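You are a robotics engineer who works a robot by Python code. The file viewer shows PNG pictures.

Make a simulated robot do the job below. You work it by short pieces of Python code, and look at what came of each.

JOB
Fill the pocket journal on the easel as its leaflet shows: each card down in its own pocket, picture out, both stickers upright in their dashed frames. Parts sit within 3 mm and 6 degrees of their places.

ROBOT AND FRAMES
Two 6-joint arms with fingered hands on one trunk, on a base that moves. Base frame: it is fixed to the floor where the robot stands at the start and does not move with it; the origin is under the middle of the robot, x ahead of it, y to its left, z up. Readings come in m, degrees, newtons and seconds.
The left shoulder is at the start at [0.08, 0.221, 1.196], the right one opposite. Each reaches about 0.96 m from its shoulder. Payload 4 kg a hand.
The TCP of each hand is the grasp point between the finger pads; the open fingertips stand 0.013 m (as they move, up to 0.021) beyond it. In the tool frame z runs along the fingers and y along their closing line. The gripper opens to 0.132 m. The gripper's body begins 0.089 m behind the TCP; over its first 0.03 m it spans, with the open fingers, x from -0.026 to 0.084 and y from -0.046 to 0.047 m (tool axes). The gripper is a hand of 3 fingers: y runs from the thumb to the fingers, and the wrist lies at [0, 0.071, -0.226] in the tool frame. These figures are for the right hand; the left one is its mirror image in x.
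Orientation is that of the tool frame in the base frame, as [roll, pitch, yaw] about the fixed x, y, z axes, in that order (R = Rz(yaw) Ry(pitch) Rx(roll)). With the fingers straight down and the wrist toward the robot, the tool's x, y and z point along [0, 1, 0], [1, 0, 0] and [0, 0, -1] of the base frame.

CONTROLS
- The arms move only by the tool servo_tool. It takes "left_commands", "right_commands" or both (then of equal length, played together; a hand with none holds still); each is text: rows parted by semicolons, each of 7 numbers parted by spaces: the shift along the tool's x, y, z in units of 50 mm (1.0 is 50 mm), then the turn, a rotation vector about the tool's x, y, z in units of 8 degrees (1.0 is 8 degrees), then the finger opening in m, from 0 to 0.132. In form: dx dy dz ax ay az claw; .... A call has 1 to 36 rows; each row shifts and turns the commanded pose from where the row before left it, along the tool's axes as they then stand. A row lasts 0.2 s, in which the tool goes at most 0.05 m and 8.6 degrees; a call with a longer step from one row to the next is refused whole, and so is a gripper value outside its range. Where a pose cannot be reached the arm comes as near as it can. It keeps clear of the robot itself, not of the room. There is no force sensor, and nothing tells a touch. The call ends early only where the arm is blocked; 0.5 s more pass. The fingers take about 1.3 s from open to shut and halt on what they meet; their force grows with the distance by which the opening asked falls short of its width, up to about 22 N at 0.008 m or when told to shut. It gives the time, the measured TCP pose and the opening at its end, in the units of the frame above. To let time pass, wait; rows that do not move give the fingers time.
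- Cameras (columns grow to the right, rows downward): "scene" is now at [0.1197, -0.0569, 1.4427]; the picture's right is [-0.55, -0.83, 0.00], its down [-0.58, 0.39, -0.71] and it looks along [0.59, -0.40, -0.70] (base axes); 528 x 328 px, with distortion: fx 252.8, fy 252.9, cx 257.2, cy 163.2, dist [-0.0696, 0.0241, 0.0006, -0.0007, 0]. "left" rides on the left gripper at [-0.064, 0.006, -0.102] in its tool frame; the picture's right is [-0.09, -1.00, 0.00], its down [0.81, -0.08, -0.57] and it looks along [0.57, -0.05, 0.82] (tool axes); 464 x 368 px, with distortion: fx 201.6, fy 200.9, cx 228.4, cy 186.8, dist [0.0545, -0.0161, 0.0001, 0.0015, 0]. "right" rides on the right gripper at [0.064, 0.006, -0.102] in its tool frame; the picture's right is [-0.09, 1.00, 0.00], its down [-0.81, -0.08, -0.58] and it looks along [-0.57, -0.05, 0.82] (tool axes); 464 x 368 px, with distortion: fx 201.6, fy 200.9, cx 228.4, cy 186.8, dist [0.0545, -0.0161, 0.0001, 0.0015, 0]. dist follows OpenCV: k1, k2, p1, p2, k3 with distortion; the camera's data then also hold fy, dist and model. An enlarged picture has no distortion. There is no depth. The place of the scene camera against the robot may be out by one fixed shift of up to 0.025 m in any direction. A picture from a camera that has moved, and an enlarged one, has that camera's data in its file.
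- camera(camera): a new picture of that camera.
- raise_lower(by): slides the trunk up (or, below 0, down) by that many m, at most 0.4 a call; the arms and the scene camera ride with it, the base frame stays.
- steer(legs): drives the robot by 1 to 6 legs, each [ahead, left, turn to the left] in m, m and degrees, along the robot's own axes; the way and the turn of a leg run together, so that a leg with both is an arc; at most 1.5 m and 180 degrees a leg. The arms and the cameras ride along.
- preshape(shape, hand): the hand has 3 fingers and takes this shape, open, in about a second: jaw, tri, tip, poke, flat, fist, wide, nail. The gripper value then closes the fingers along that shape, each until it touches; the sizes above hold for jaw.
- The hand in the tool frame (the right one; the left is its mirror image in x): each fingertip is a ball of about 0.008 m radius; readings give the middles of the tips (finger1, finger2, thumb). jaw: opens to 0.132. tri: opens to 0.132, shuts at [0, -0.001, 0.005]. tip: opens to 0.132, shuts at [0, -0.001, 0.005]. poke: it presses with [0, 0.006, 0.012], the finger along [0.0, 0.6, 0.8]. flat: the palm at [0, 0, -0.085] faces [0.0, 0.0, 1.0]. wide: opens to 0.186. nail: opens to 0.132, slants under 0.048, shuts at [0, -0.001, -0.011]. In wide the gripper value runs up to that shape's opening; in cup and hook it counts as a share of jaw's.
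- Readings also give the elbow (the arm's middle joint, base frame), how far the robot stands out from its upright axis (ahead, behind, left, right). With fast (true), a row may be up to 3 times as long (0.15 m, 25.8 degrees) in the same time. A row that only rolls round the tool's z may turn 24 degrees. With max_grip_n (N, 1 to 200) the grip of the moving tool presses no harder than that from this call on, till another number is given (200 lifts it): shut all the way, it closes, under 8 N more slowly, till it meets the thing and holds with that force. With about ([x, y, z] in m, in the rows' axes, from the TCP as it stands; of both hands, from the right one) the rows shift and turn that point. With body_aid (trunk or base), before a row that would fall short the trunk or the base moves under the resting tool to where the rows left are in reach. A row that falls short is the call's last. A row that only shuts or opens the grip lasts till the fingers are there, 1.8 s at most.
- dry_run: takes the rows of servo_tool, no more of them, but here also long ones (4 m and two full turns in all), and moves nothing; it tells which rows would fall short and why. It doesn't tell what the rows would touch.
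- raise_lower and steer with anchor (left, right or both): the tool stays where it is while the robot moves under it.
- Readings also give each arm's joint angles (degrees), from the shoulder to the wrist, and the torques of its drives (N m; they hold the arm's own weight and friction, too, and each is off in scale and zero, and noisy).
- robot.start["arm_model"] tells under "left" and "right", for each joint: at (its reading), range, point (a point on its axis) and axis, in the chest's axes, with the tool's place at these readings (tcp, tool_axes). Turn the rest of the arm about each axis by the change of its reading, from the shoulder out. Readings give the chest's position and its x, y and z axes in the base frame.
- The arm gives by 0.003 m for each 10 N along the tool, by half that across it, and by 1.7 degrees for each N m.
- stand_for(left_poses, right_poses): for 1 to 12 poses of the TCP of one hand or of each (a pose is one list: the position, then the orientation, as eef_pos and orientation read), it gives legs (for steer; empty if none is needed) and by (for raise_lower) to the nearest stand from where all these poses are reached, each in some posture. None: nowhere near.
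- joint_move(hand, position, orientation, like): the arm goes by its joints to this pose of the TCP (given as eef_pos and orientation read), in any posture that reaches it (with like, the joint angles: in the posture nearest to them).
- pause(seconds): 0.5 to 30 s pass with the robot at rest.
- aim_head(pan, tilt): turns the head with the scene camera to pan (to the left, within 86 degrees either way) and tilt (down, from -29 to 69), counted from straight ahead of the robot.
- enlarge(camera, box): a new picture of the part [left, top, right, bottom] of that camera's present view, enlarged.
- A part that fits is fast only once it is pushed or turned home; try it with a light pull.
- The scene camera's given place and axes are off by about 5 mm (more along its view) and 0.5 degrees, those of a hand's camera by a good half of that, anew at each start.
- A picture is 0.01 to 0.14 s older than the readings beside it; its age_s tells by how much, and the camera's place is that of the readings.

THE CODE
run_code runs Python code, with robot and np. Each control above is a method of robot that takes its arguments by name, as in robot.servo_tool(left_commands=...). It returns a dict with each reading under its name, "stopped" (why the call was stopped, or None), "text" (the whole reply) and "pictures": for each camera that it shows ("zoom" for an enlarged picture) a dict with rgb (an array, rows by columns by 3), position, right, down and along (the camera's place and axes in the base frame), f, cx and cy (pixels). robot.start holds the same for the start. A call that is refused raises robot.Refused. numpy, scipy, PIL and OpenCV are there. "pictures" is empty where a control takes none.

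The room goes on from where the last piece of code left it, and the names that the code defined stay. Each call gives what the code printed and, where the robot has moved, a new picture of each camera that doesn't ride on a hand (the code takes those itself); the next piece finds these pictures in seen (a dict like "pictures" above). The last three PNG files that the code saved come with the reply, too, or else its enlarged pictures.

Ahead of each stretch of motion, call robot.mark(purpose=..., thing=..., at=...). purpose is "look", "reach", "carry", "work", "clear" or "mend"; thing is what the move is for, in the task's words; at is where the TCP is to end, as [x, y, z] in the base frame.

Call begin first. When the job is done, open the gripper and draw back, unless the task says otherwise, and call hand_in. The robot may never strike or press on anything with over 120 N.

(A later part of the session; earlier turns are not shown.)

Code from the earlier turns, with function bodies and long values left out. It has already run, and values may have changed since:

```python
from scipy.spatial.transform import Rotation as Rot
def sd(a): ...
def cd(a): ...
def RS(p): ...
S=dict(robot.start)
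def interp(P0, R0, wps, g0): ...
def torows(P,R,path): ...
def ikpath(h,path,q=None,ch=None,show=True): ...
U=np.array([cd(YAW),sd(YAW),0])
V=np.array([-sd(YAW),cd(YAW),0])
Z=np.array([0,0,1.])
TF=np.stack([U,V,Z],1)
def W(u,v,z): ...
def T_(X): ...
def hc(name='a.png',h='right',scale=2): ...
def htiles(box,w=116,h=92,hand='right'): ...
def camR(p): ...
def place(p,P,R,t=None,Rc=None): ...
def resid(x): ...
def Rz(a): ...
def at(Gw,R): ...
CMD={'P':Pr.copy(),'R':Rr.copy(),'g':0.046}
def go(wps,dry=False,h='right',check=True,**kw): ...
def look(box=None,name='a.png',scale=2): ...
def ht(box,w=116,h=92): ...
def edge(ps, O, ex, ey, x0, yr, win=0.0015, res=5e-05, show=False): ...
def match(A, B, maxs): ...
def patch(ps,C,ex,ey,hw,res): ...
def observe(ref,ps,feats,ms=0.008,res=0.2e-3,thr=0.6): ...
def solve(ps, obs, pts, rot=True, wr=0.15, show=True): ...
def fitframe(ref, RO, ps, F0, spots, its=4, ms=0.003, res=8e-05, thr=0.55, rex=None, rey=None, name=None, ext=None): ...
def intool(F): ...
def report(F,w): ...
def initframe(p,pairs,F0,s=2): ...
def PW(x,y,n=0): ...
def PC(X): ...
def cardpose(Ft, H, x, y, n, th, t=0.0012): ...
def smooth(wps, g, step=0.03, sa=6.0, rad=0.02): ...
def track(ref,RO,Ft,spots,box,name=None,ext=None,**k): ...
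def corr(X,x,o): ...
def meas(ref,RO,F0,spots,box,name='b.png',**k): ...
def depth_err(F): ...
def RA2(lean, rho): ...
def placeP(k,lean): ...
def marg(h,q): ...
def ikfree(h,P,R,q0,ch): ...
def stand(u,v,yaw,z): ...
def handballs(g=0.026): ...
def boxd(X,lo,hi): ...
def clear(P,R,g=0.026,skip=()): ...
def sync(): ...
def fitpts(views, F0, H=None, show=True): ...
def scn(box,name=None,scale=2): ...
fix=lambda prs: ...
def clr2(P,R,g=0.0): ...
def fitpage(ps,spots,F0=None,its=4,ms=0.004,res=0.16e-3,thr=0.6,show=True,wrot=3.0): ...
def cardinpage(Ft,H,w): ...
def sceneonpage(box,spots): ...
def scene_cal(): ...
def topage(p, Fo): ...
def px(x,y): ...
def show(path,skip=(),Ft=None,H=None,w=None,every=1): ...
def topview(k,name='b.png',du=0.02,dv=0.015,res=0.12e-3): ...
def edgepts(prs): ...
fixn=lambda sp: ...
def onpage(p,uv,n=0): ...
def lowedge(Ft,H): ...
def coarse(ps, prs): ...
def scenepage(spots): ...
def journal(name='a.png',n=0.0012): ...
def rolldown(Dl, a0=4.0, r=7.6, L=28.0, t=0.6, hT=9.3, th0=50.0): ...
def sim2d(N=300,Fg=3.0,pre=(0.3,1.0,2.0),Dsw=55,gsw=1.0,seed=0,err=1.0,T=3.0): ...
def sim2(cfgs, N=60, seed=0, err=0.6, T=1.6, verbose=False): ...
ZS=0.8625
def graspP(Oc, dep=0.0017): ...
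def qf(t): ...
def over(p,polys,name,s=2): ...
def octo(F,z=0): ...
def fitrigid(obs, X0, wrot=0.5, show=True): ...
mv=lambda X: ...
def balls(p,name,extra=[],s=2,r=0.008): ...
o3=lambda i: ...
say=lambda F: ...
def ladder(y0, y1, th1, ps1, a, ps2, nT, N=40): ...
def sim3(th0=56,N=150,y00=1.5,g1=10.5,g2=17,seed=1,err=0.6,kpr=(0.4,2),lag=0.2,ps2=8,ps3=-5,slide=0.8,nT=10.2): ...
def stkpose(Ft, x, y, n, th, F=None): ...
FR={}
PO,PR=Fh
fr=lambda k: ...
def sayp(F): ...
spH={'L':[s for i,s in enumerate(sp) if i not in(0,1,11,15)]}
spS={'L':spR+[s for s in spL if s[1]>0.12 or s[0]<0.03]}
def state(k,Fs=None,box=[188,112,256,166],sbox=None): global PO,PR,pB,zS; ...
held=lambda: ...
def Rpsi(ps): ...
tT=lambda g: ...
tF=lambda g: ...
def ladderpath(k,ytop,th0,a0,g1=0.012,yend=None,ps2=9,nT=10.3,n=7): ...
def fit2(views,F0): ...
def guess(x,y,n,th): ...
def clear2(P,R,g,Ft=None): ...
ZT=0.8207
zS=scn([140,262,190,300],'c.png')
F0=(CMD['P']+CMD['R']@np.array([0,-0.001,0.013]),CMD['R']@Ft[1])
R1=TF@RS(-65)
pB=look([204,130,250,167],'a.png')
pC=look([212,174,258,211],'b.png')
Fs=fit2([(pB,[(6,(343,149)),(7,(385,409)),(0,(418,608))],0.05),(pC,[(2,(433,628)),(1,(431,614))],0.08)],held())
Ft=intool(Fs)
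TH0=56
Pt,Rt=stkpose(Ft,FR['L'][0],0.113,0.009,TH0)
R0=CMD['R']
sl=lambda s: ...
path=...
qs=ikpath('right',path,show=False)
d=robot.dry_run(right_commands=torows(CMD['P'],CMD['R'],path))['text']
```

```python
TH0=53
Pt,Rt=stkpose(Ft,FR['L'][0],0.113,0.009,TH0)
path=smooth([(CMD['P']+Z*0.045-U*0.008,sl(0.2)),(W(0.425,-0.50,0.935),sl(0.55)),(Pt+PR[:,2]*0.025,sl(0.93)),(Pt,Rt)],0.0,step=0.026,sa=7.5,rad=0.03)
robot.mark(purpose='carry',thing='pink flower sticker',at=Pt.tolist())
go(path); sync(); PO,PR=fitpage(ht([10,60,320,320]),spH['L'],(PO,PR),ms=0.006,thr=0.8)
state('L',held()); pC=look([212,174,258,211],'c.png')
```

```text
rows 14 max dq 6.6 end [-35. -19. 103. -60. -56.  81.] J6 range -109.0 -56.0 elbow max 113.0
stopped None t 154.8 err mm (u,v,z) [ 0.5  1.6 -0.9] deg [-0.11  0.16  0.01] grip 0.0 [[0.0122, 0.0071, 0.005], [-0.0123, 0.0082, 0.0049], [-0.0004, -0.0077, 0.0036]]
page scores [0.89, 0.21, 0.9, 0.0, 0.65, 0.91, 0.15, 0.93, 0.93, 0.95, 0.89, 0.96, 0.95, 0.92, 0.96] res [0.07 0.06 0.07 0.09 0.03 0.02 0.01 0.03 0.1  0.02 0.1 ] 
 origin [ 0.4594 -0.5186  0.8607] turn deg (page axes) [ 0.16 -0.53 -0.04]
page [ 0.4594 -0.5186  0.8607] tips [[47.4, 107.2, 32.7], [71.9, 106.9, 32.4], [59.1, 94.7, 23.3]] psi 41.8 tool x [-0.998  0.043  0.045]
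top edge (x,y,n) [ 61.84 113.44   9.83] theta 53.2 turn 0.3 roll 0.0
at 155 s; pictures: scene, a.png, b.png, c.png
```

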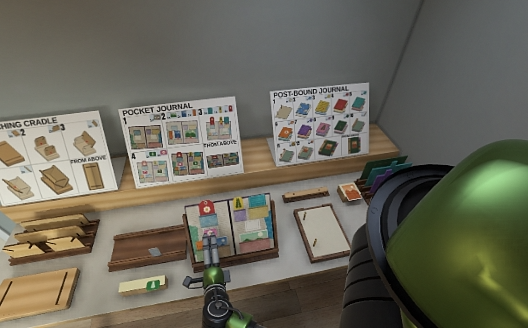

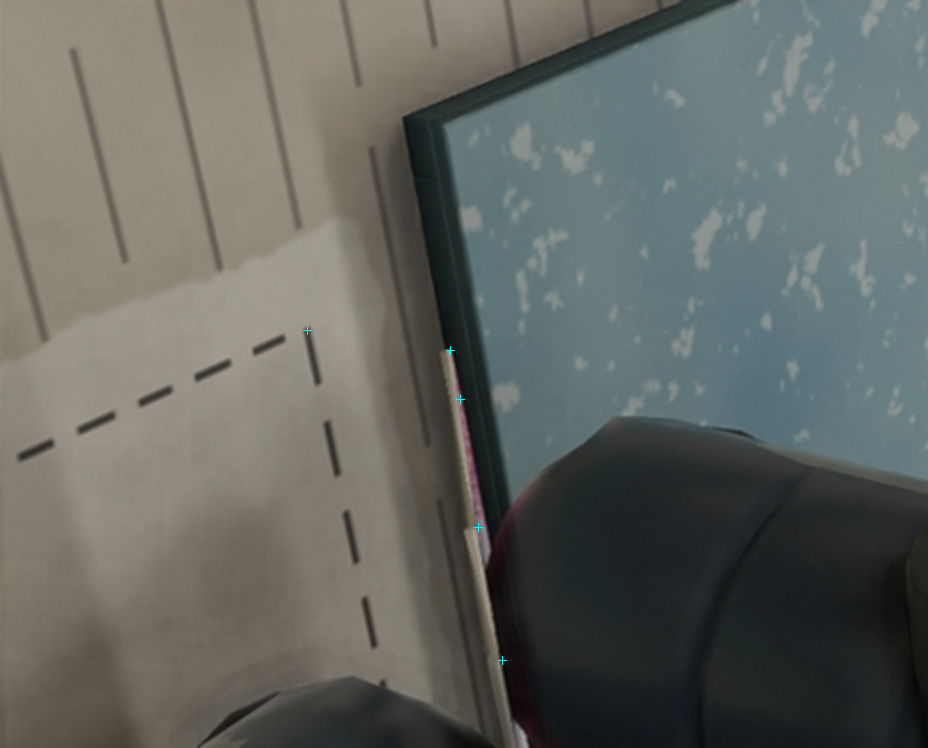

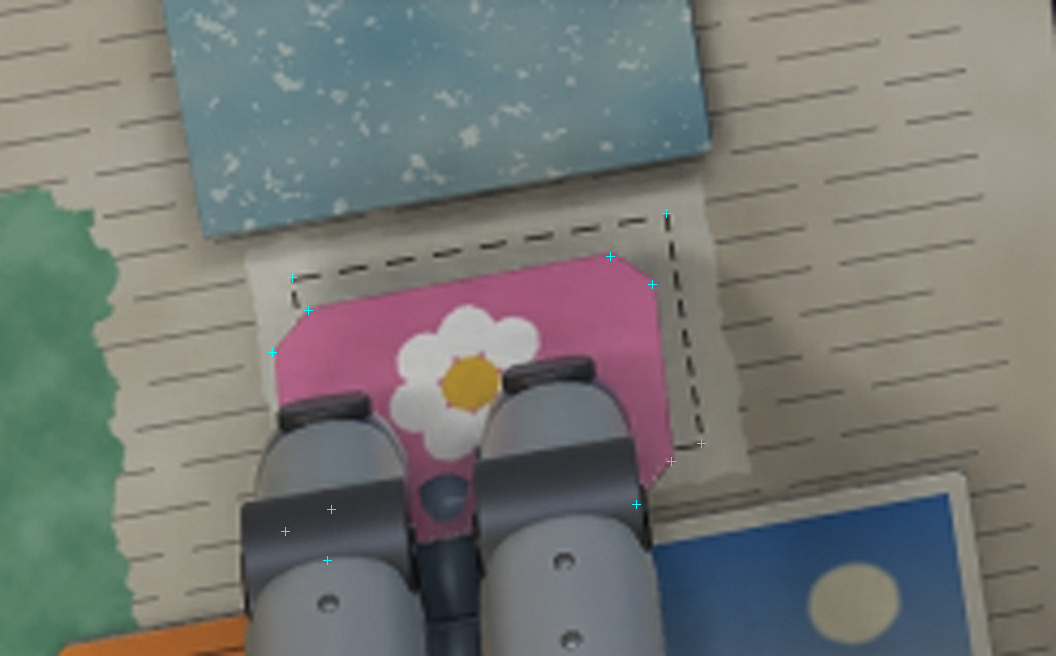

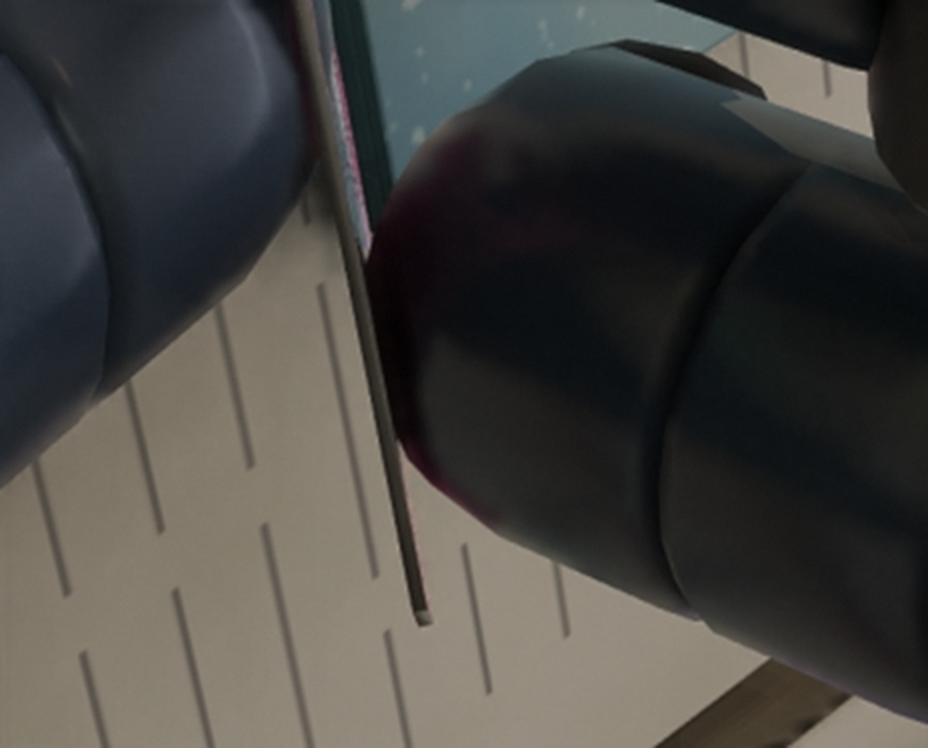

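```python
def roll2(Dl,b0,th0,hF=8.55,hT=8.15,r=8.5,nT=9.3,L=28.0):
    D=np.radians(Dl); b=b0+r*D; Fs=np.array([b,hF]); d=np.array([np.sin(D),np.cos(D)])
    Ts=Fs-d*(hF+hT)/max(np.cos(D),1e-3)
    if Ts[0]<0:
        def onedge(D):
            b=b0+r*D; h=b*np.cos(D)-hF*np.sin(D); return b*np.sin(D)+hF*np.cos(D)+np.sqrt(max(hT*hT-h*h,0))
        Ts=Fs-d*onedge(min(D,np.radians(70)))
    toP=lambda p,th:(p[0]-L)*np.array([cd(th),-sd(th)])+p[1]*np.array([sd(th),cd(th)])+[0,0.25]
    ths=np.linspace(0,70,1401); hh=np.interp(Dl,[0,45,90],[nT,nT,hF+0.25]); tm=ths[np.argmax([toP(Ts,x)[1]>=hh-1e-6 for x in ths])]
    th=max(th0-(th0-34)*Dl/35,tm) if Dl<35 else tm
    return dict(th=th,psi=90-Dl-th,F=toP(Fs,th),T=toP(Ts,th),D=np.linalg.norm(Fs-Ts),b=b,a=Ts[0])
def rollpose(Dl,dy=0,dn=0,dx=0,dpsi=0):
    k=roll2(Dl,RL['b0'],RL['th0']); R=Rot.from_rotvec(PR[:,0]*np.radians(k['psi']+dpsi-(90-RL['th0'])-np.interp(Dl,[0,60],[0,RL['dd']]))).as_matrix()@PR@RL['R']
    M=(k['F']+k['T'])/2000; return PW(RL['x']+dx,RL['y']+M[0]+dy,M[1]+dn)-R@RL['m'],R
def rollinit(k,Ft,th0,dy=0.0005,dd=3):
    global RL
    P,R=stkpose(Ft,FR[k][0],FR[k][1]+0.014+dy,0,th0); m=np.array([0,-0.0003,0.0044]); ms=Ft[1].T@(m-Ft[0]); b0=(ms[1]+0.014)*1000
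    RL=dict(b0=b0,th0=th0,R=PR.T@R,x=PC(P+R@m)[0],y=FR[k][1]+0.014+dy,m=m,dd=dd); print('b0',b0,'start differs mm',(PC(rollpose(0)[0])-PC(P))*1000)
rollinit('L',Ft,TH0)
for Dl in range(0,91,10): print(Dl,{a:np.round(v,1).tolist() for a,v in roll2(Dl,RL['b0'],TH0).items()})
P1,R1=rollpose(0,dn=0.003)
path=[(P1,R1,0.0)]; path=interp(CMD['P'],CMD['R'],[(P1,R1,0.0,0.004)],0)+[(*rollpose(D_),0.0) for D_ in(0,5,10,15)]
robot.mark(purpose='work',thing='pink flower sticker',at=rollpose(90)[0].tolist())
go(path); k=roll2(15,RL['b0'],TH0); state('L',guess(FR['L'][0],RL['y'],0,k['th']),box=[184,112,268,180])
```

```text
b0 6.167811913613651 start differs mm [-0.     -0.3039  0.021 ]
0 {'th': 53.0, 'psi': 37.0, 'F': [-6.3, 22.8], 'T': [-19.6, 12.8], 'D': 16.7, 'b': 6.2, 'a': 6.2}
10 {'th': 47.6, 'psi': 32.4, 'F': [-7.4, 21.0], 'T': [-21.7, 11.9], 'D': 17.0, 'b': 7.7, 'a': 4.7}
20 {'th': 42.1, 'psi': 27.9, 'F': [-8.3, 19.2], 'T': [-24.0, 10.9], 'D': 17.8, 'b': 9.1, 'a': 3.1}
30 {'th': 36.7, 'psi': 23.3, 'F': [-8.8, 17.5], 'T': [-26.5, 9.9], 'D': 19.3, 'b': 10.6, 'a': 1.0}
40 {'th': 32.1, 'psi': 17.9, 'F': [-8.9, 15.9], 'T': [-29.4, 9.3], 'D': 21.6, 'b': 12.1, 'a': -1.8}
50 {'th': 27.4, 'psi': 12.6, 'F': [-8.9, 14.5], 'T': [-32.1, 9.3], 'D': 23.8, 'b': 13.6, 'a': -4.6}
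60 {'th': 21.5, 'psi': 8.5, 'F': [-8.9, 12.9], 'T': [-34.1, 9.1], 'D': 25.5, 'b': 15.1, 'a': -7.0}
70 {'th': 14.8, 'psi': 5.2, 'F': [-8.9, 11.4], 'T': [-35.1, 9.0], 'D': 26.3, 'b': 16.6, 'a': -8.1}
80 {'th': 7.6, 'psi': 2.4, 'F': [-8.8, 10.0], 'T': [-35.0, 8.9], 'D': 26.3, 'b': 18.0, 'a': -7.8}
90 {'th': 0.0, 'psi': 0.0, 'F': [-8.5, 8.8], 'T': [-34.8, 8.8], 'D': 26.3, 'b': 19.5, 'a': -6.8}
rows 6 max dq 4.0 end [-32. -18. 106. -49. -58.  72.] J6 range -58.0 -54.0 elbow max 106.0
stopped None t 156.5 err mm (u,v,z) [-1.2 -0.5  2. ] deg [ 0.05 -0.24  0.09] grip 0.0 [[0.0117, 0.0068, 0.0057], [-0.0123, 0.0082, 0.0049], [0.0003, -0.0087, 0.0045]]
page [ 0.4592 -0.5179  0.8593] tips [[50.7, 106.0, 20.1], [74.8, 105.4, 20.7], [61.0, 92.0, 11.9]] psi 34.6 tool x [-0.998  0.056  0.038]
top edge (x,y,n) [ 64.75 114.19   0.99] theta 44.6 turn -0.2 roll 0.1
at 156 s; pictures: scene, a.png, b.png
```

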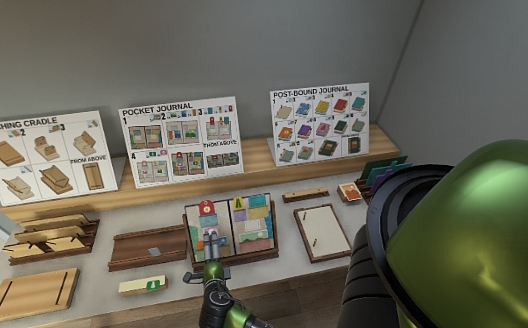

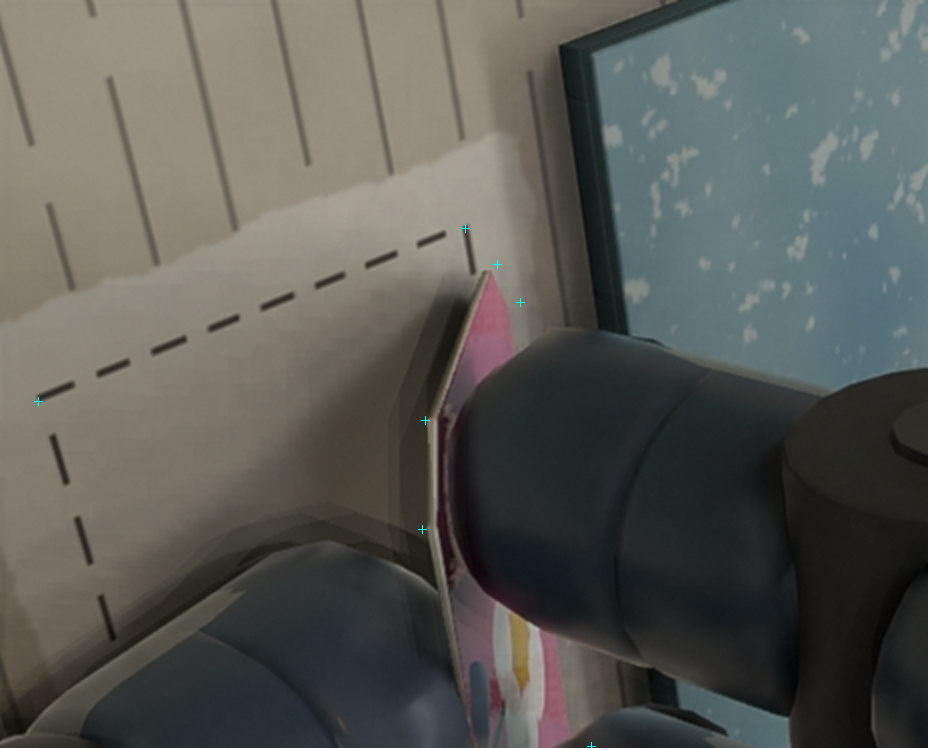

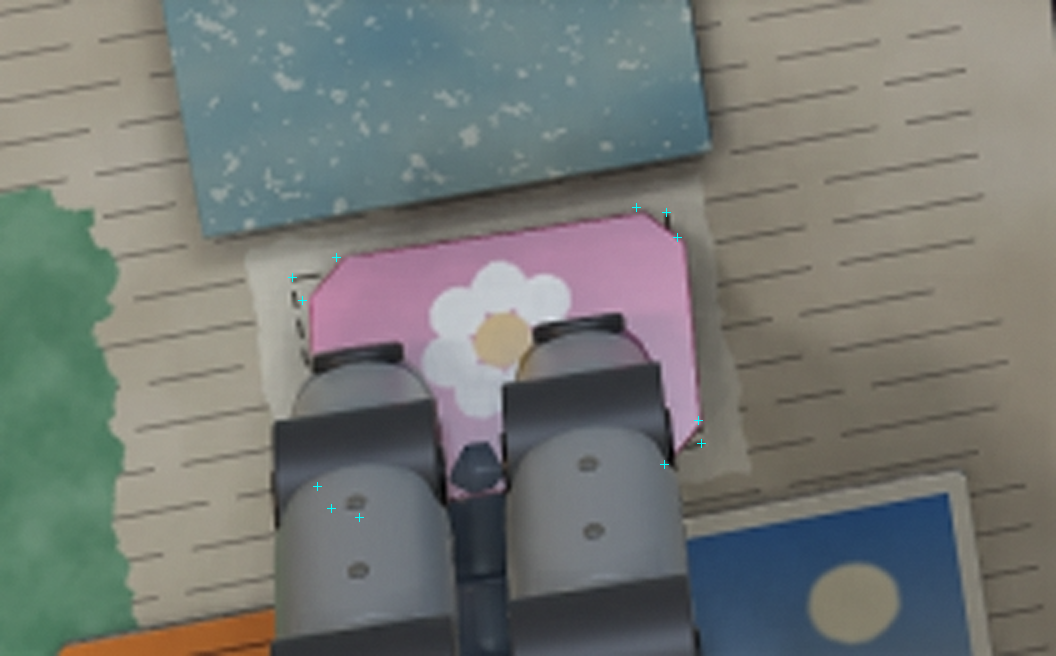

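```python
Fs=fit2([(pB,[(6,(490,272)),(7,(435,421)),(0,(433,531))],0.08),(zS,[(5,(343,257)),(6,(309,298)),(4,(643,212)),(3,(684,242)),(2,(703,429))],0.15)],guess(0.064,0.113,0,45))
over(pB,[octo(Fs)],'a.png'); over(zS,[octo(Fs)],'b.png')
```

```text
res [0.4 0.8 0.3 0.5 1.  0.6 0.7 3.5]
top edge (x,y,n) [ 65.36 113.19  -0.1 ] theta 47.4 turn -2.1 roll -0.8
  tip in sticker axes [-14.6  -6.    7.4]
  tip in sticker axes [ 9.4 -6.4  8.1]
  tip in sticker axes [-3.7 -9.3 -8.1]
  corners [[49.0, 94.8, 20.7], [80.9, 93.6, 20.3], [85.0, 96.2, 17.3], [85.3, 109.7, 2.6], [81.3, 112.6, -0.3], [49.4, 113.8, 0.1], [45.3, 111.2, 3.1], [45.0, 97.7, 17.8]]
at 156 s; pictures: a.png, b.png
```

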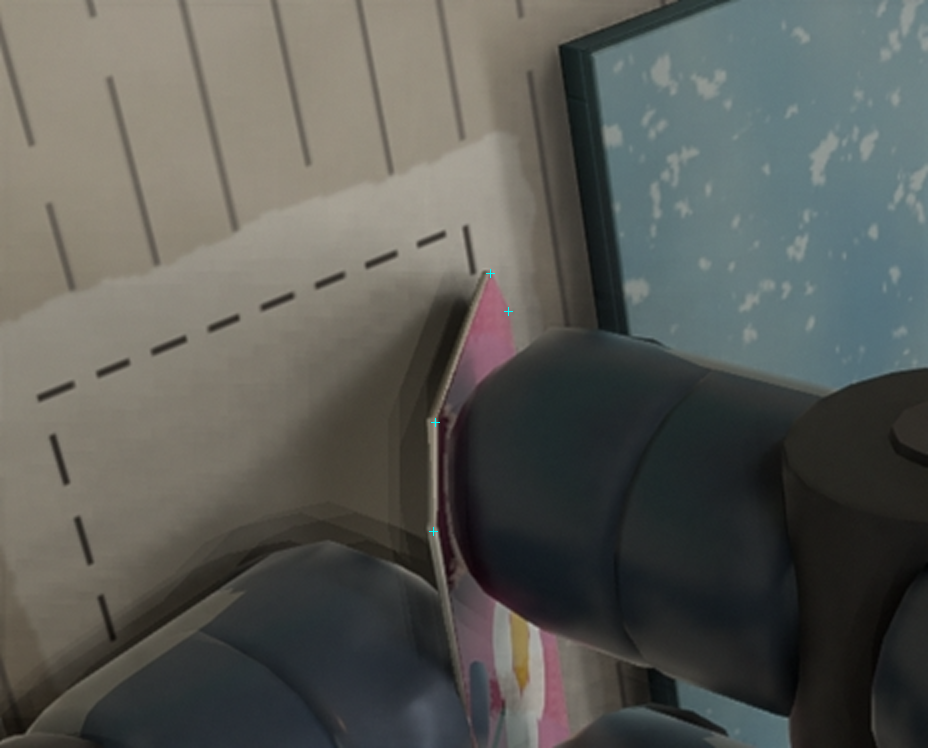

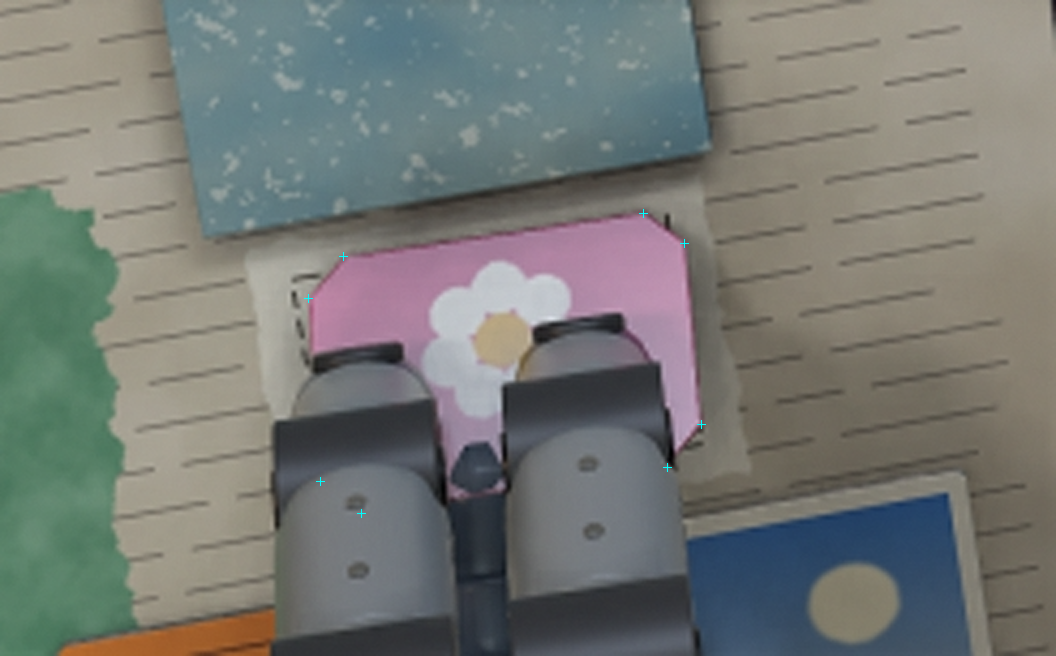

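```python
RL['R']=Rot.from_rotvec(np.radians([0,-0.8,1.9])).as_matrix()@RL['R']; RL['x']-=0.0012
go([(*rollpose(D_),0.0) for D_ in(20,25,30,35)]); k=roll2(35,RL['b0'],TH0); state('L',guess(FR['L'][0],RL['y'],0,k['th']),box=[184,124,280,201])
```

```text
rows 4 max dq 5.0 end [-30. -17. 111. -35. -67.  59.] J6 range -67.0 -61.0 elbow max 111.0
stopped None t 157.8 err mm (u,v,z) [-0.6  0.5  1.8] deg [ 0.21 -0.4  -0.03] grip 0.0011 [[0.0126, 0.0081, 0.005], [-0.012, 0.0086, 0.0046], [0.0003, -0.0087, 0.0045]]
page [ 0.459  -0.5185  0.8599] tips [[47.0, 102.1, 16.0], [71.6, 101.7, 16.0], [58.8, 86.3, 9.2]] psi 24.4 tool x [-0.999  0.027  0.023]
top edge (x,y,n) [ 63.42 112.4   -0.16] theta 33.9 turn -0.2 roll 0.1
at 158 s; pictures: scene, a.png, b.png
```

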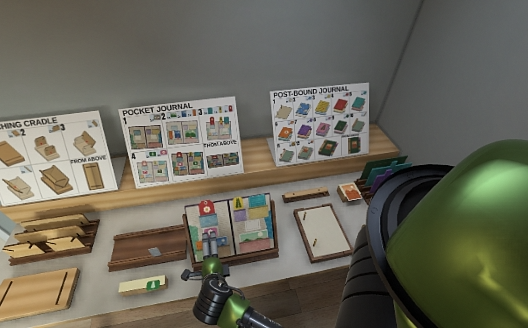

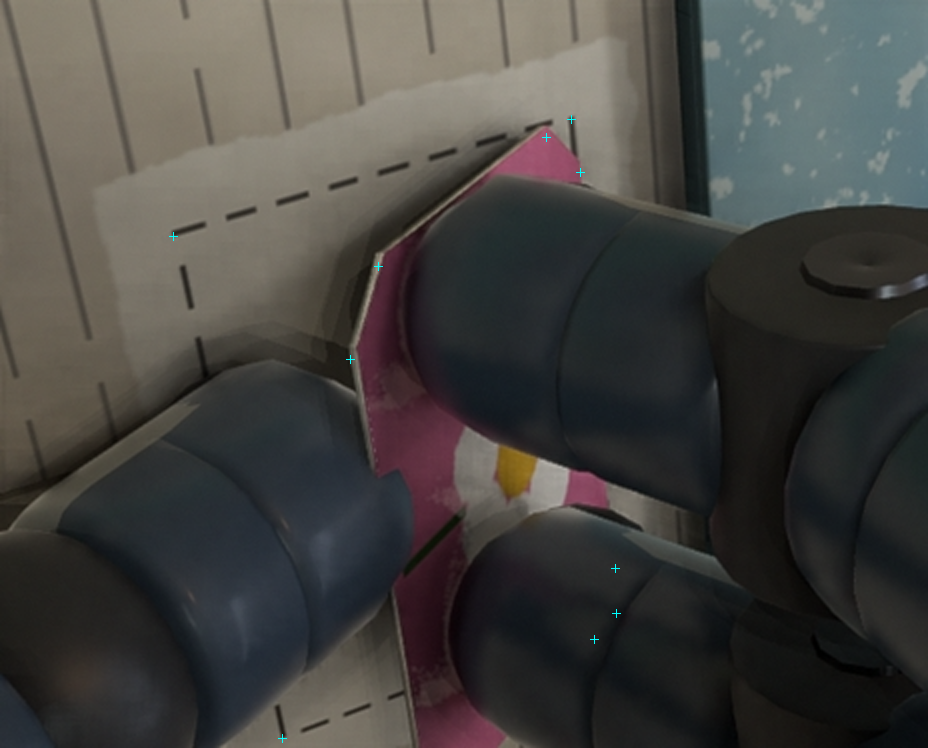

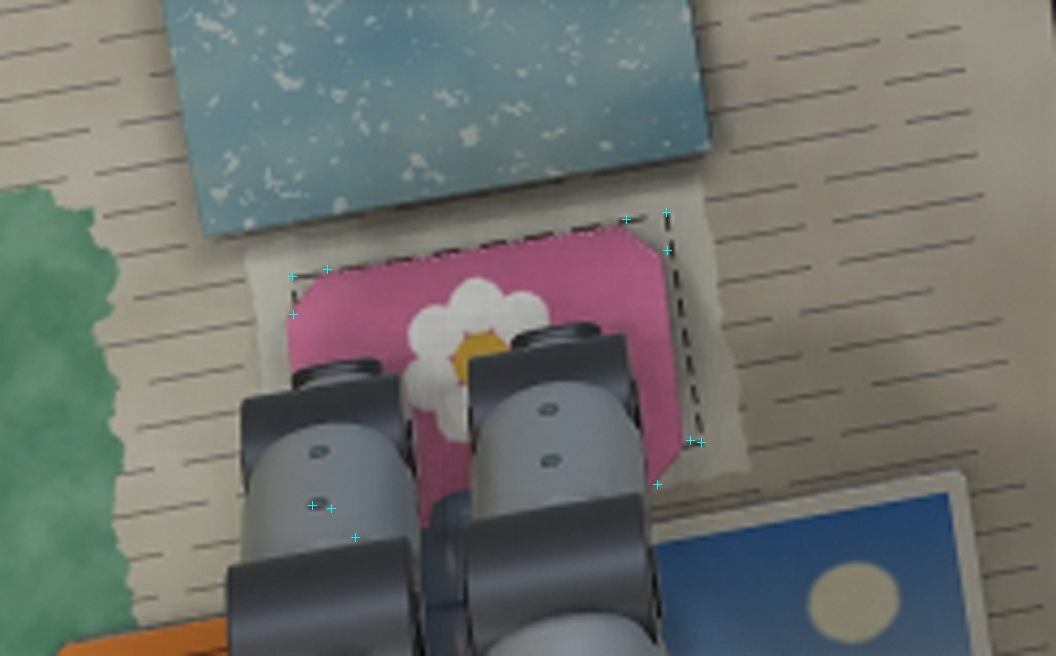

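```python
Fs=fit2([(pB,[(6,(548,127)),(7,(383,253)),(0,(357,348)),(5,(581,165))],0.08),(zS,[(5,(322,274)),(6,(288,317)),(4,(621,226)),(3,(661,256)),(2,(683,449))],0.15)],guess(0.063,0.112,0,34))
pA=look([180,110,284,194],None); balls(pA,'a.png',[octo(Fs)],r=0.0086)
```

```text
res [1.7 1.  0.5 0.3 1.4 1.3 0.5 1.3 1.6]
top edge (x,y,n) [ 62.86 112.21   0.4 ] theta 34.9 turn -0.6 roll 0.9
  tip in sticker axes [-15.5  -3.5   6.6]
  tip in sticker axes [ 9.1 -3.4  6.2]
  tip in sticker axes [ -3.7 -12.4  -8.1]
  corners [[46.4, 89.4, 16.1], [78.4, 89.1, 16.7], [82.4, 92.3, 14.4], [82.8, 108.7, 3.0], [78.9, 112.0, 0.7], [46.9, 112.4, 0.1], [42.8, 109.1, 2.4], [42.4, 92.7, 13.8]]
at 158 s; pictures: a.png
```

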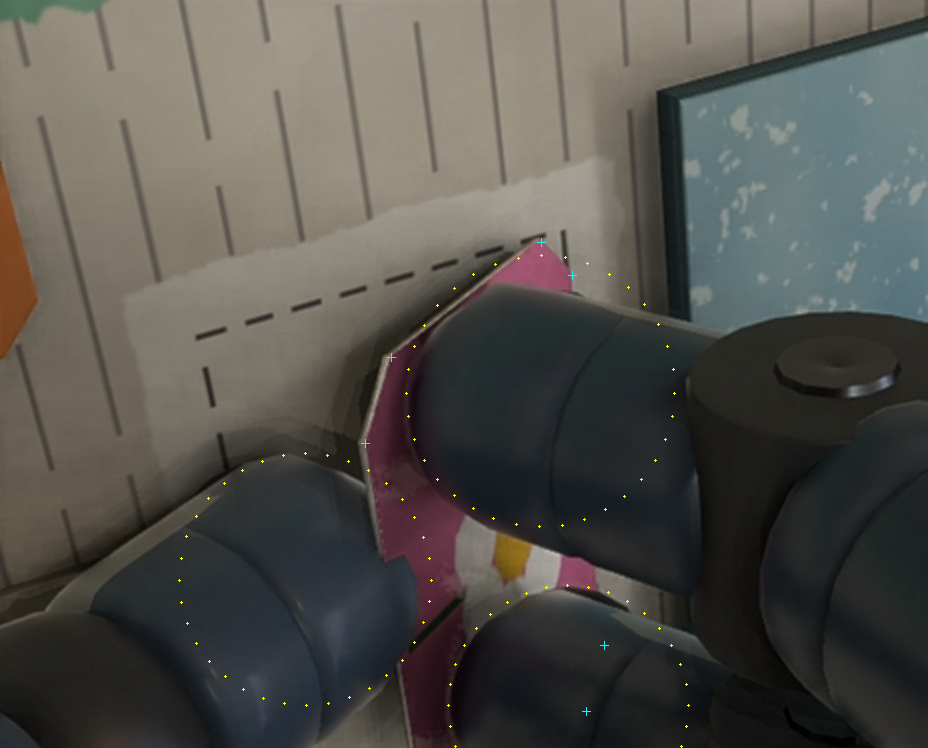

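```python
RL['x']+=0.0005
go([(*rollpose(D_),0.0) for D_ in(40,45,50)]); k=roll2(50,RL['b0'],TH0); state('L',guess(FR['L'][0],RL['y'],0,k['th']),box=[176,124,284,210])
```

```text
rows 3 max dq 4.7 end [-27. -15. 115. -25. -76.  50.] J6 range -76.0 -70.0 elbow max 115.0
stopped None t 158.8 err mm (u,v,z) [-1.5 -0.2  3.1] deg [ 0.14 -0.35 -0.11] grip 0.0018 [[0.0126, 0.0081, 0.005], [-0.012, 0.0086, 0.0046], [-0.0003, -0.0103, 0.0049]]
page [ 0.4601 -0.5186  0.8588] tips [[48.0, 101.5, 15.3], [72.6, 101.2, 15.4], [60.3, 83.4, 10.4]] psi 15.1 tool x [-0.999  0.029  0.02 ]
top edge (x,y,n) [ 63.82 113.33   1.6 ] theta 27.4 turn -0.1 roll 0.1
at 159 s; pictures: scene, a.png, b.png
```

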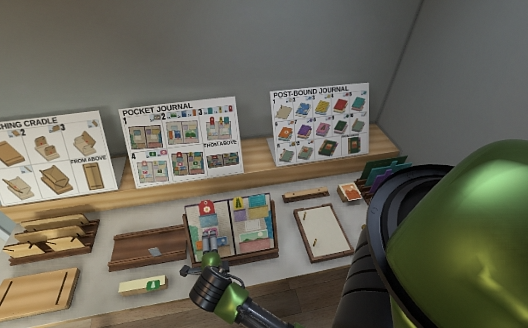

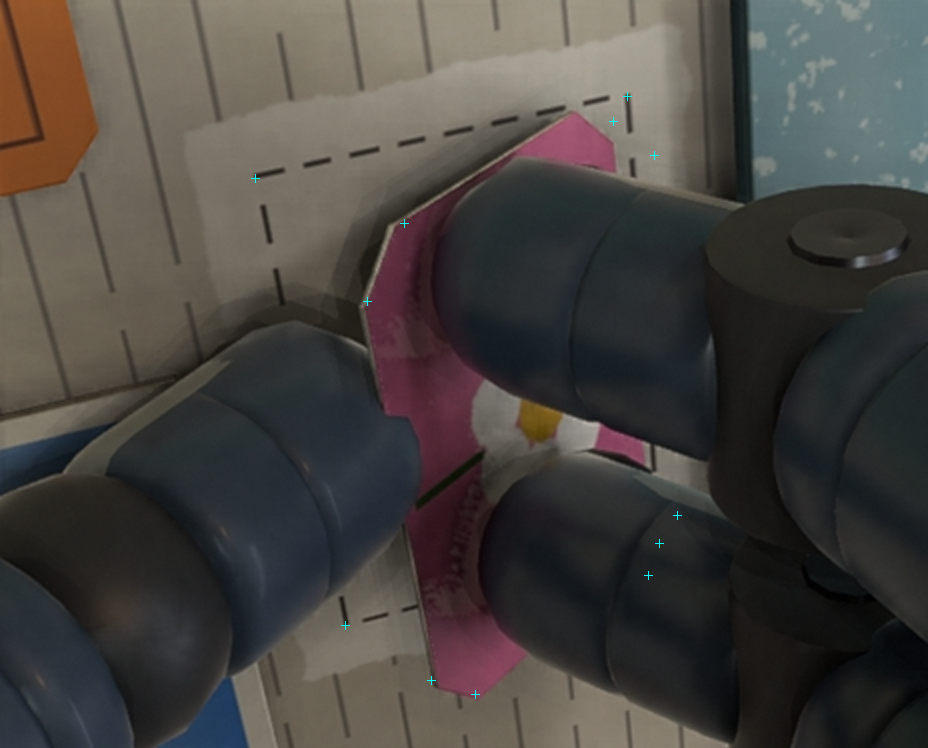

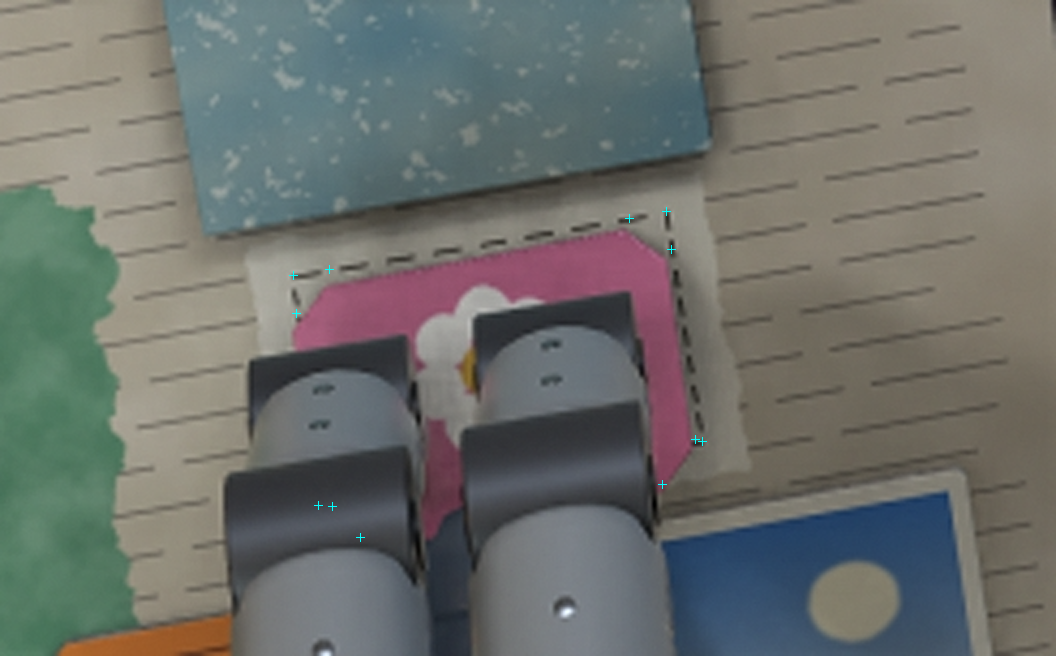

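```python
Fs=fit2([(pB,[(6,(573,112)),(7,(391,226)),(0,(366,306)),(5,(613,143)),(1,(435,686)),(2,(477,696))],0.08),(zS,[(5,(325,284)),(6,(293,326)),(4,(624,230)),(3,(667,260)),(2,(696,444))],0.15)],guess(0.063,0.111,0,32))
pA=look([180,110,284,194],None); balls(pA,'a.png',[octo(Fs)],r=0.0086); print(S['right_joint torques'])
```

```text
res [1.3 1.6 2.8 1.2 0.6 1.5 1.1 1.  2.5 2.5 3. ]
top edge (x,y,n) [ 63.04 111.02  -0.38] theta 35.4 turn 1.0 roll -0.0
  tip in sticker axes [-15.2  -2.6   6.9]
  tip in sticker axes [ 9.4 -3.3  6.5]
  tip in sticker axes [ -3.3 -14.7  -7.7]
  corners [[47.4, 87.9, 15.8], [79.4, 88.5, 15.8], [83.4, 91.8, 13.5], [83.1, 108.1, 1.9], [79.0, 111.3, -0.4], [47.0, 110.7, -0.4], [43.1, 107.4, 1.9], [43.4, 91.1, 13.5]]
[0.73, 4.6, -0.23, 6.71, -0.35, 0.26, 0.24]
at 159 s; pictures: a.png
```

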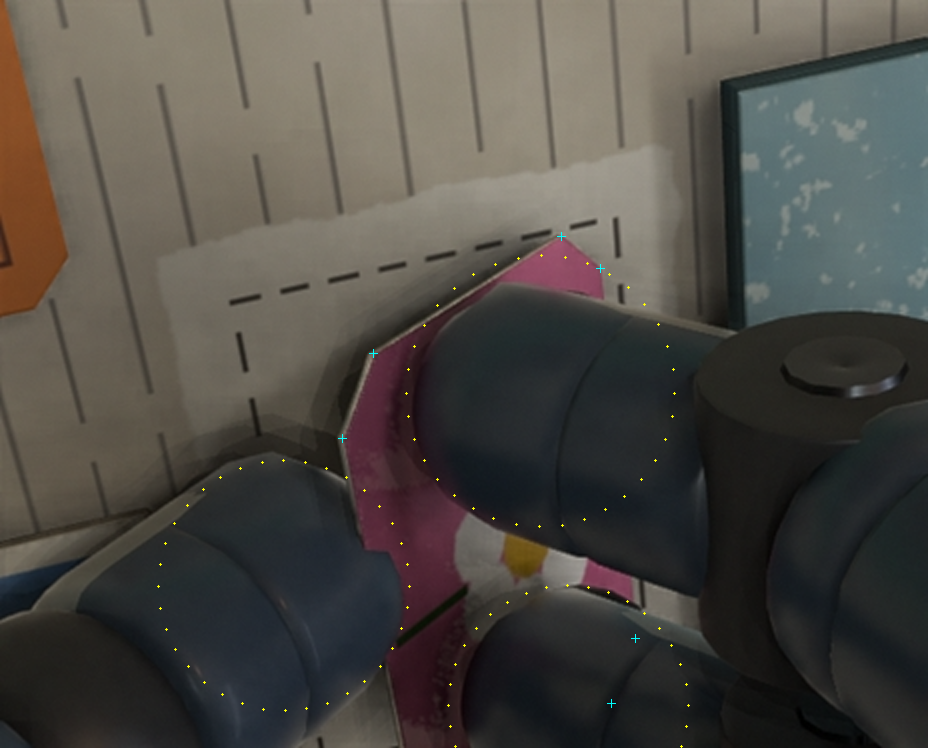

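```python
RL['x']+=0.0004
go([(*rollpose(D_),0.0) for D_ in(54,58,62)]); k=roll2(62,RL['b0'],TH0); state('L',guess(FR['L'][0],RL['y'],0,k['th']),box=[176,124,284,210])
```

```text
rows 3 max dq 2.7 end [-24. -14. 117. -20. -81.  46.] J6 range -81.0 -77.0 elbow max 117.0
stopped None t 159.9 err mm (u,v,z) [-4.   0.3  4.6] deg [ 0.04 -0.32 -0.03] grip 0.0023 [[0.0121, 0.0086, 0.0058], [-0.012, 0.0097, 0.0045], [0.0001, -0.0124, 0.0042]]
page [ 0.4617 -0.5187  0.8581] tips [[48.4, 100.7, 12.8], [72.6, 100.9, 13.8], [59.8, 79.4, 10.6]] psi 9.8 tool x [-0.999  0.027  0.021]
top edge (x,y,n) [ 63.26 113.02   1.55] theta 20.2 turn 0.2 roll -0.1
at 160 s; pictures: scene, a.png, b.png
```

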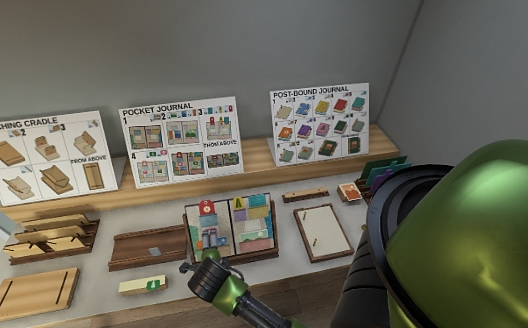

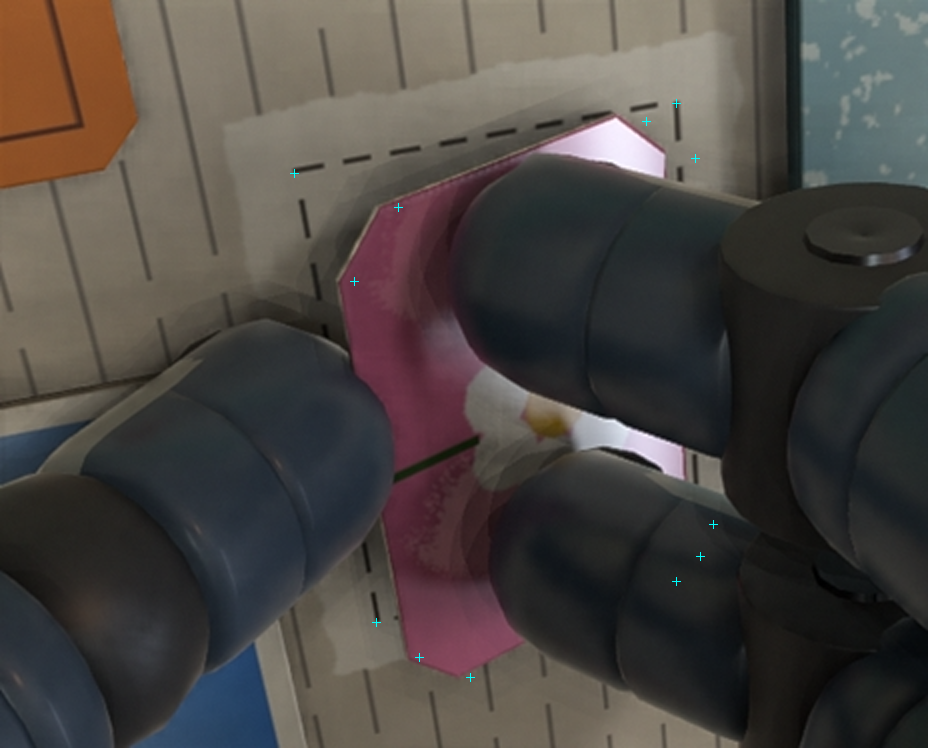

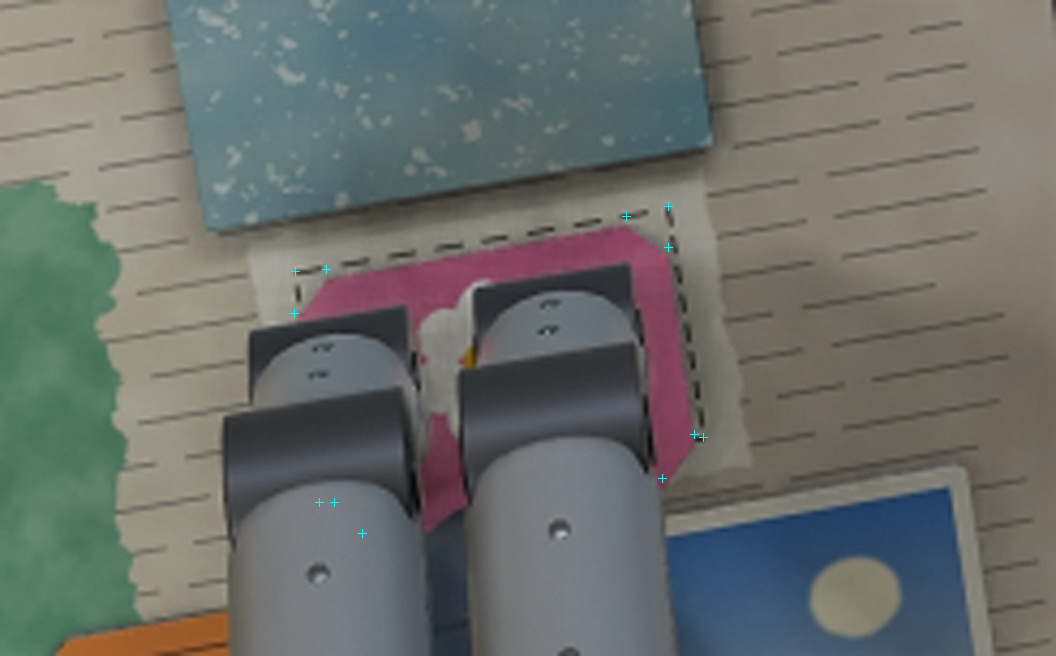

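```python
Fs=fit2([(pB,[(6,(616,116)),(7,(379,208)),(0,(341,283)),(5,(665,152)),(1,(409,657)),(2,(460,676))],0.08),(zS,[(5,(329,279)),(6,(298,320)),(4,(627,226)),(3,(668,255)),(2,(697,441))],0.15)],guess(0.063,0.111,0,22))
pA=look([180,110,284,194],None); balls(pA,'a.png',[octo(Fs)],r=0.0086); print(S['right_joint torques'],S['chest position'],S['robot x, y, heading'])
Fo=scenepage(spS['L']); print('page in scene',T_(Fo[0]))
z=scn([114,270,170,305]); O_=W(0.412,-0.348,ZS); print('green in scene',edge([z],O_,-V,U,0.0185,(-0.005,0.011),win=0.004)*1000,edge([z],O_,U,-V,0.0165,(0.025,0.052),win=0.004)*1000)
```

```text
res [1.  0.5 2.1 0.5 2.4 2.2 2.6 1.6 3.1 1.9 1.5]
top edge (x,y,n) [ 63.13 111.34  -0.17] theta 24.0 turn 0.6 roll 0.1
  tip in sticker axes [-14.8  -0.9   7.1]
  tip in sticker axes [ 9.3 -1.3  8. ]
  tip in sticker axes [ -3.6 -19.5  -3.6]
  corners [[47.4, 85.6, 11.2], [79.4, 85.9, 11.2], [83.3, 89.6, 9.6], [83.2, 107.9, 1.5], [79.1, 111.5, -0.1], [47.1, 111.2, -0.2], [43.2, 107.5, 1.4], [43.3, 89.2, 9.5]]
[1.85, 5.87, -0.52, 7.11, -0.74, 0.55, 0.28] [0.0114, -0.6191, 1.4231] [0.0126, -0.621, 27.9]
page in scene [ 0.4643 -0.5202  0.863 ]
green in scene 18.351345073149396 16.279348015215252
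at 160 s; pictures: a.png
```

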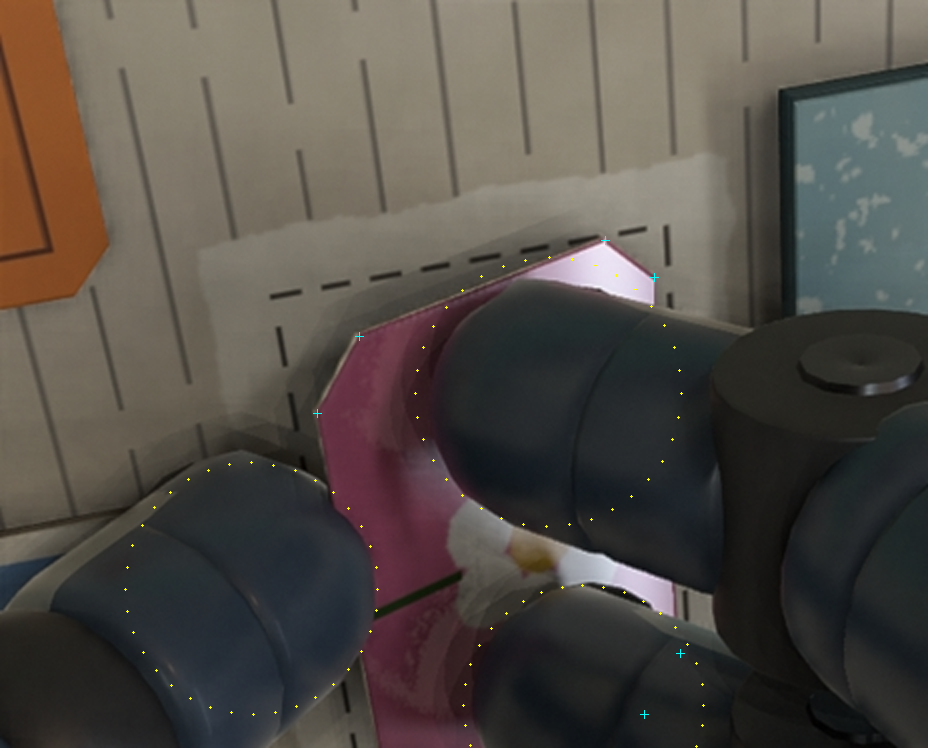

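```python
def about(tp,dpsi,dy,dn,dx=0,g=0.0):
    C=CMD['P']+CMD['R']@tp; R=Rot.from_rotvec(PR[:,0]*np.radians(dpsi)).as_matrix()@CMD['R']
    return C+PR@np.array([dx,dy,dn])/1000-R@tp,R,g
tp=np.array([0,0.0108,0.005])
path=[about(tp,*a) for a in((-4,0.2,-0.2,0.1),(-8,0.4,-1.1,0.2),(-11,0.6,-2.9,0.3),(-12.5,0.7,-4.6,0.4))]
go(path); state('L',None,box=[168,124,288,220])
```

```text
rows 4 max dq 4.8 end [-19.  -8. 118. -10. -96.  39.] J6 range -96.0 -86.0 elbow max 118.0
stopped None t 161.0 err mm (u,v,z) [-2.4  1.   4.6] deg [ 0.33 -0.22  0.09] grip 0.0 [[0.0116, 0.006, 0.005], [-0.0118, 0.0067, 0.0037], [-0.0007, -0.0084, 0.0041]]
page [ 0.4606 -0.5187  0.8589] tips [[49.5, 98.4, 7.9], [73.0, 98.4, 8.8], [61.4, 83.7, 9.3]] psi -2.8 tool x [-0.999  0.033  0.016]
at 161 s; pictures: scene, a.png, b.png
```

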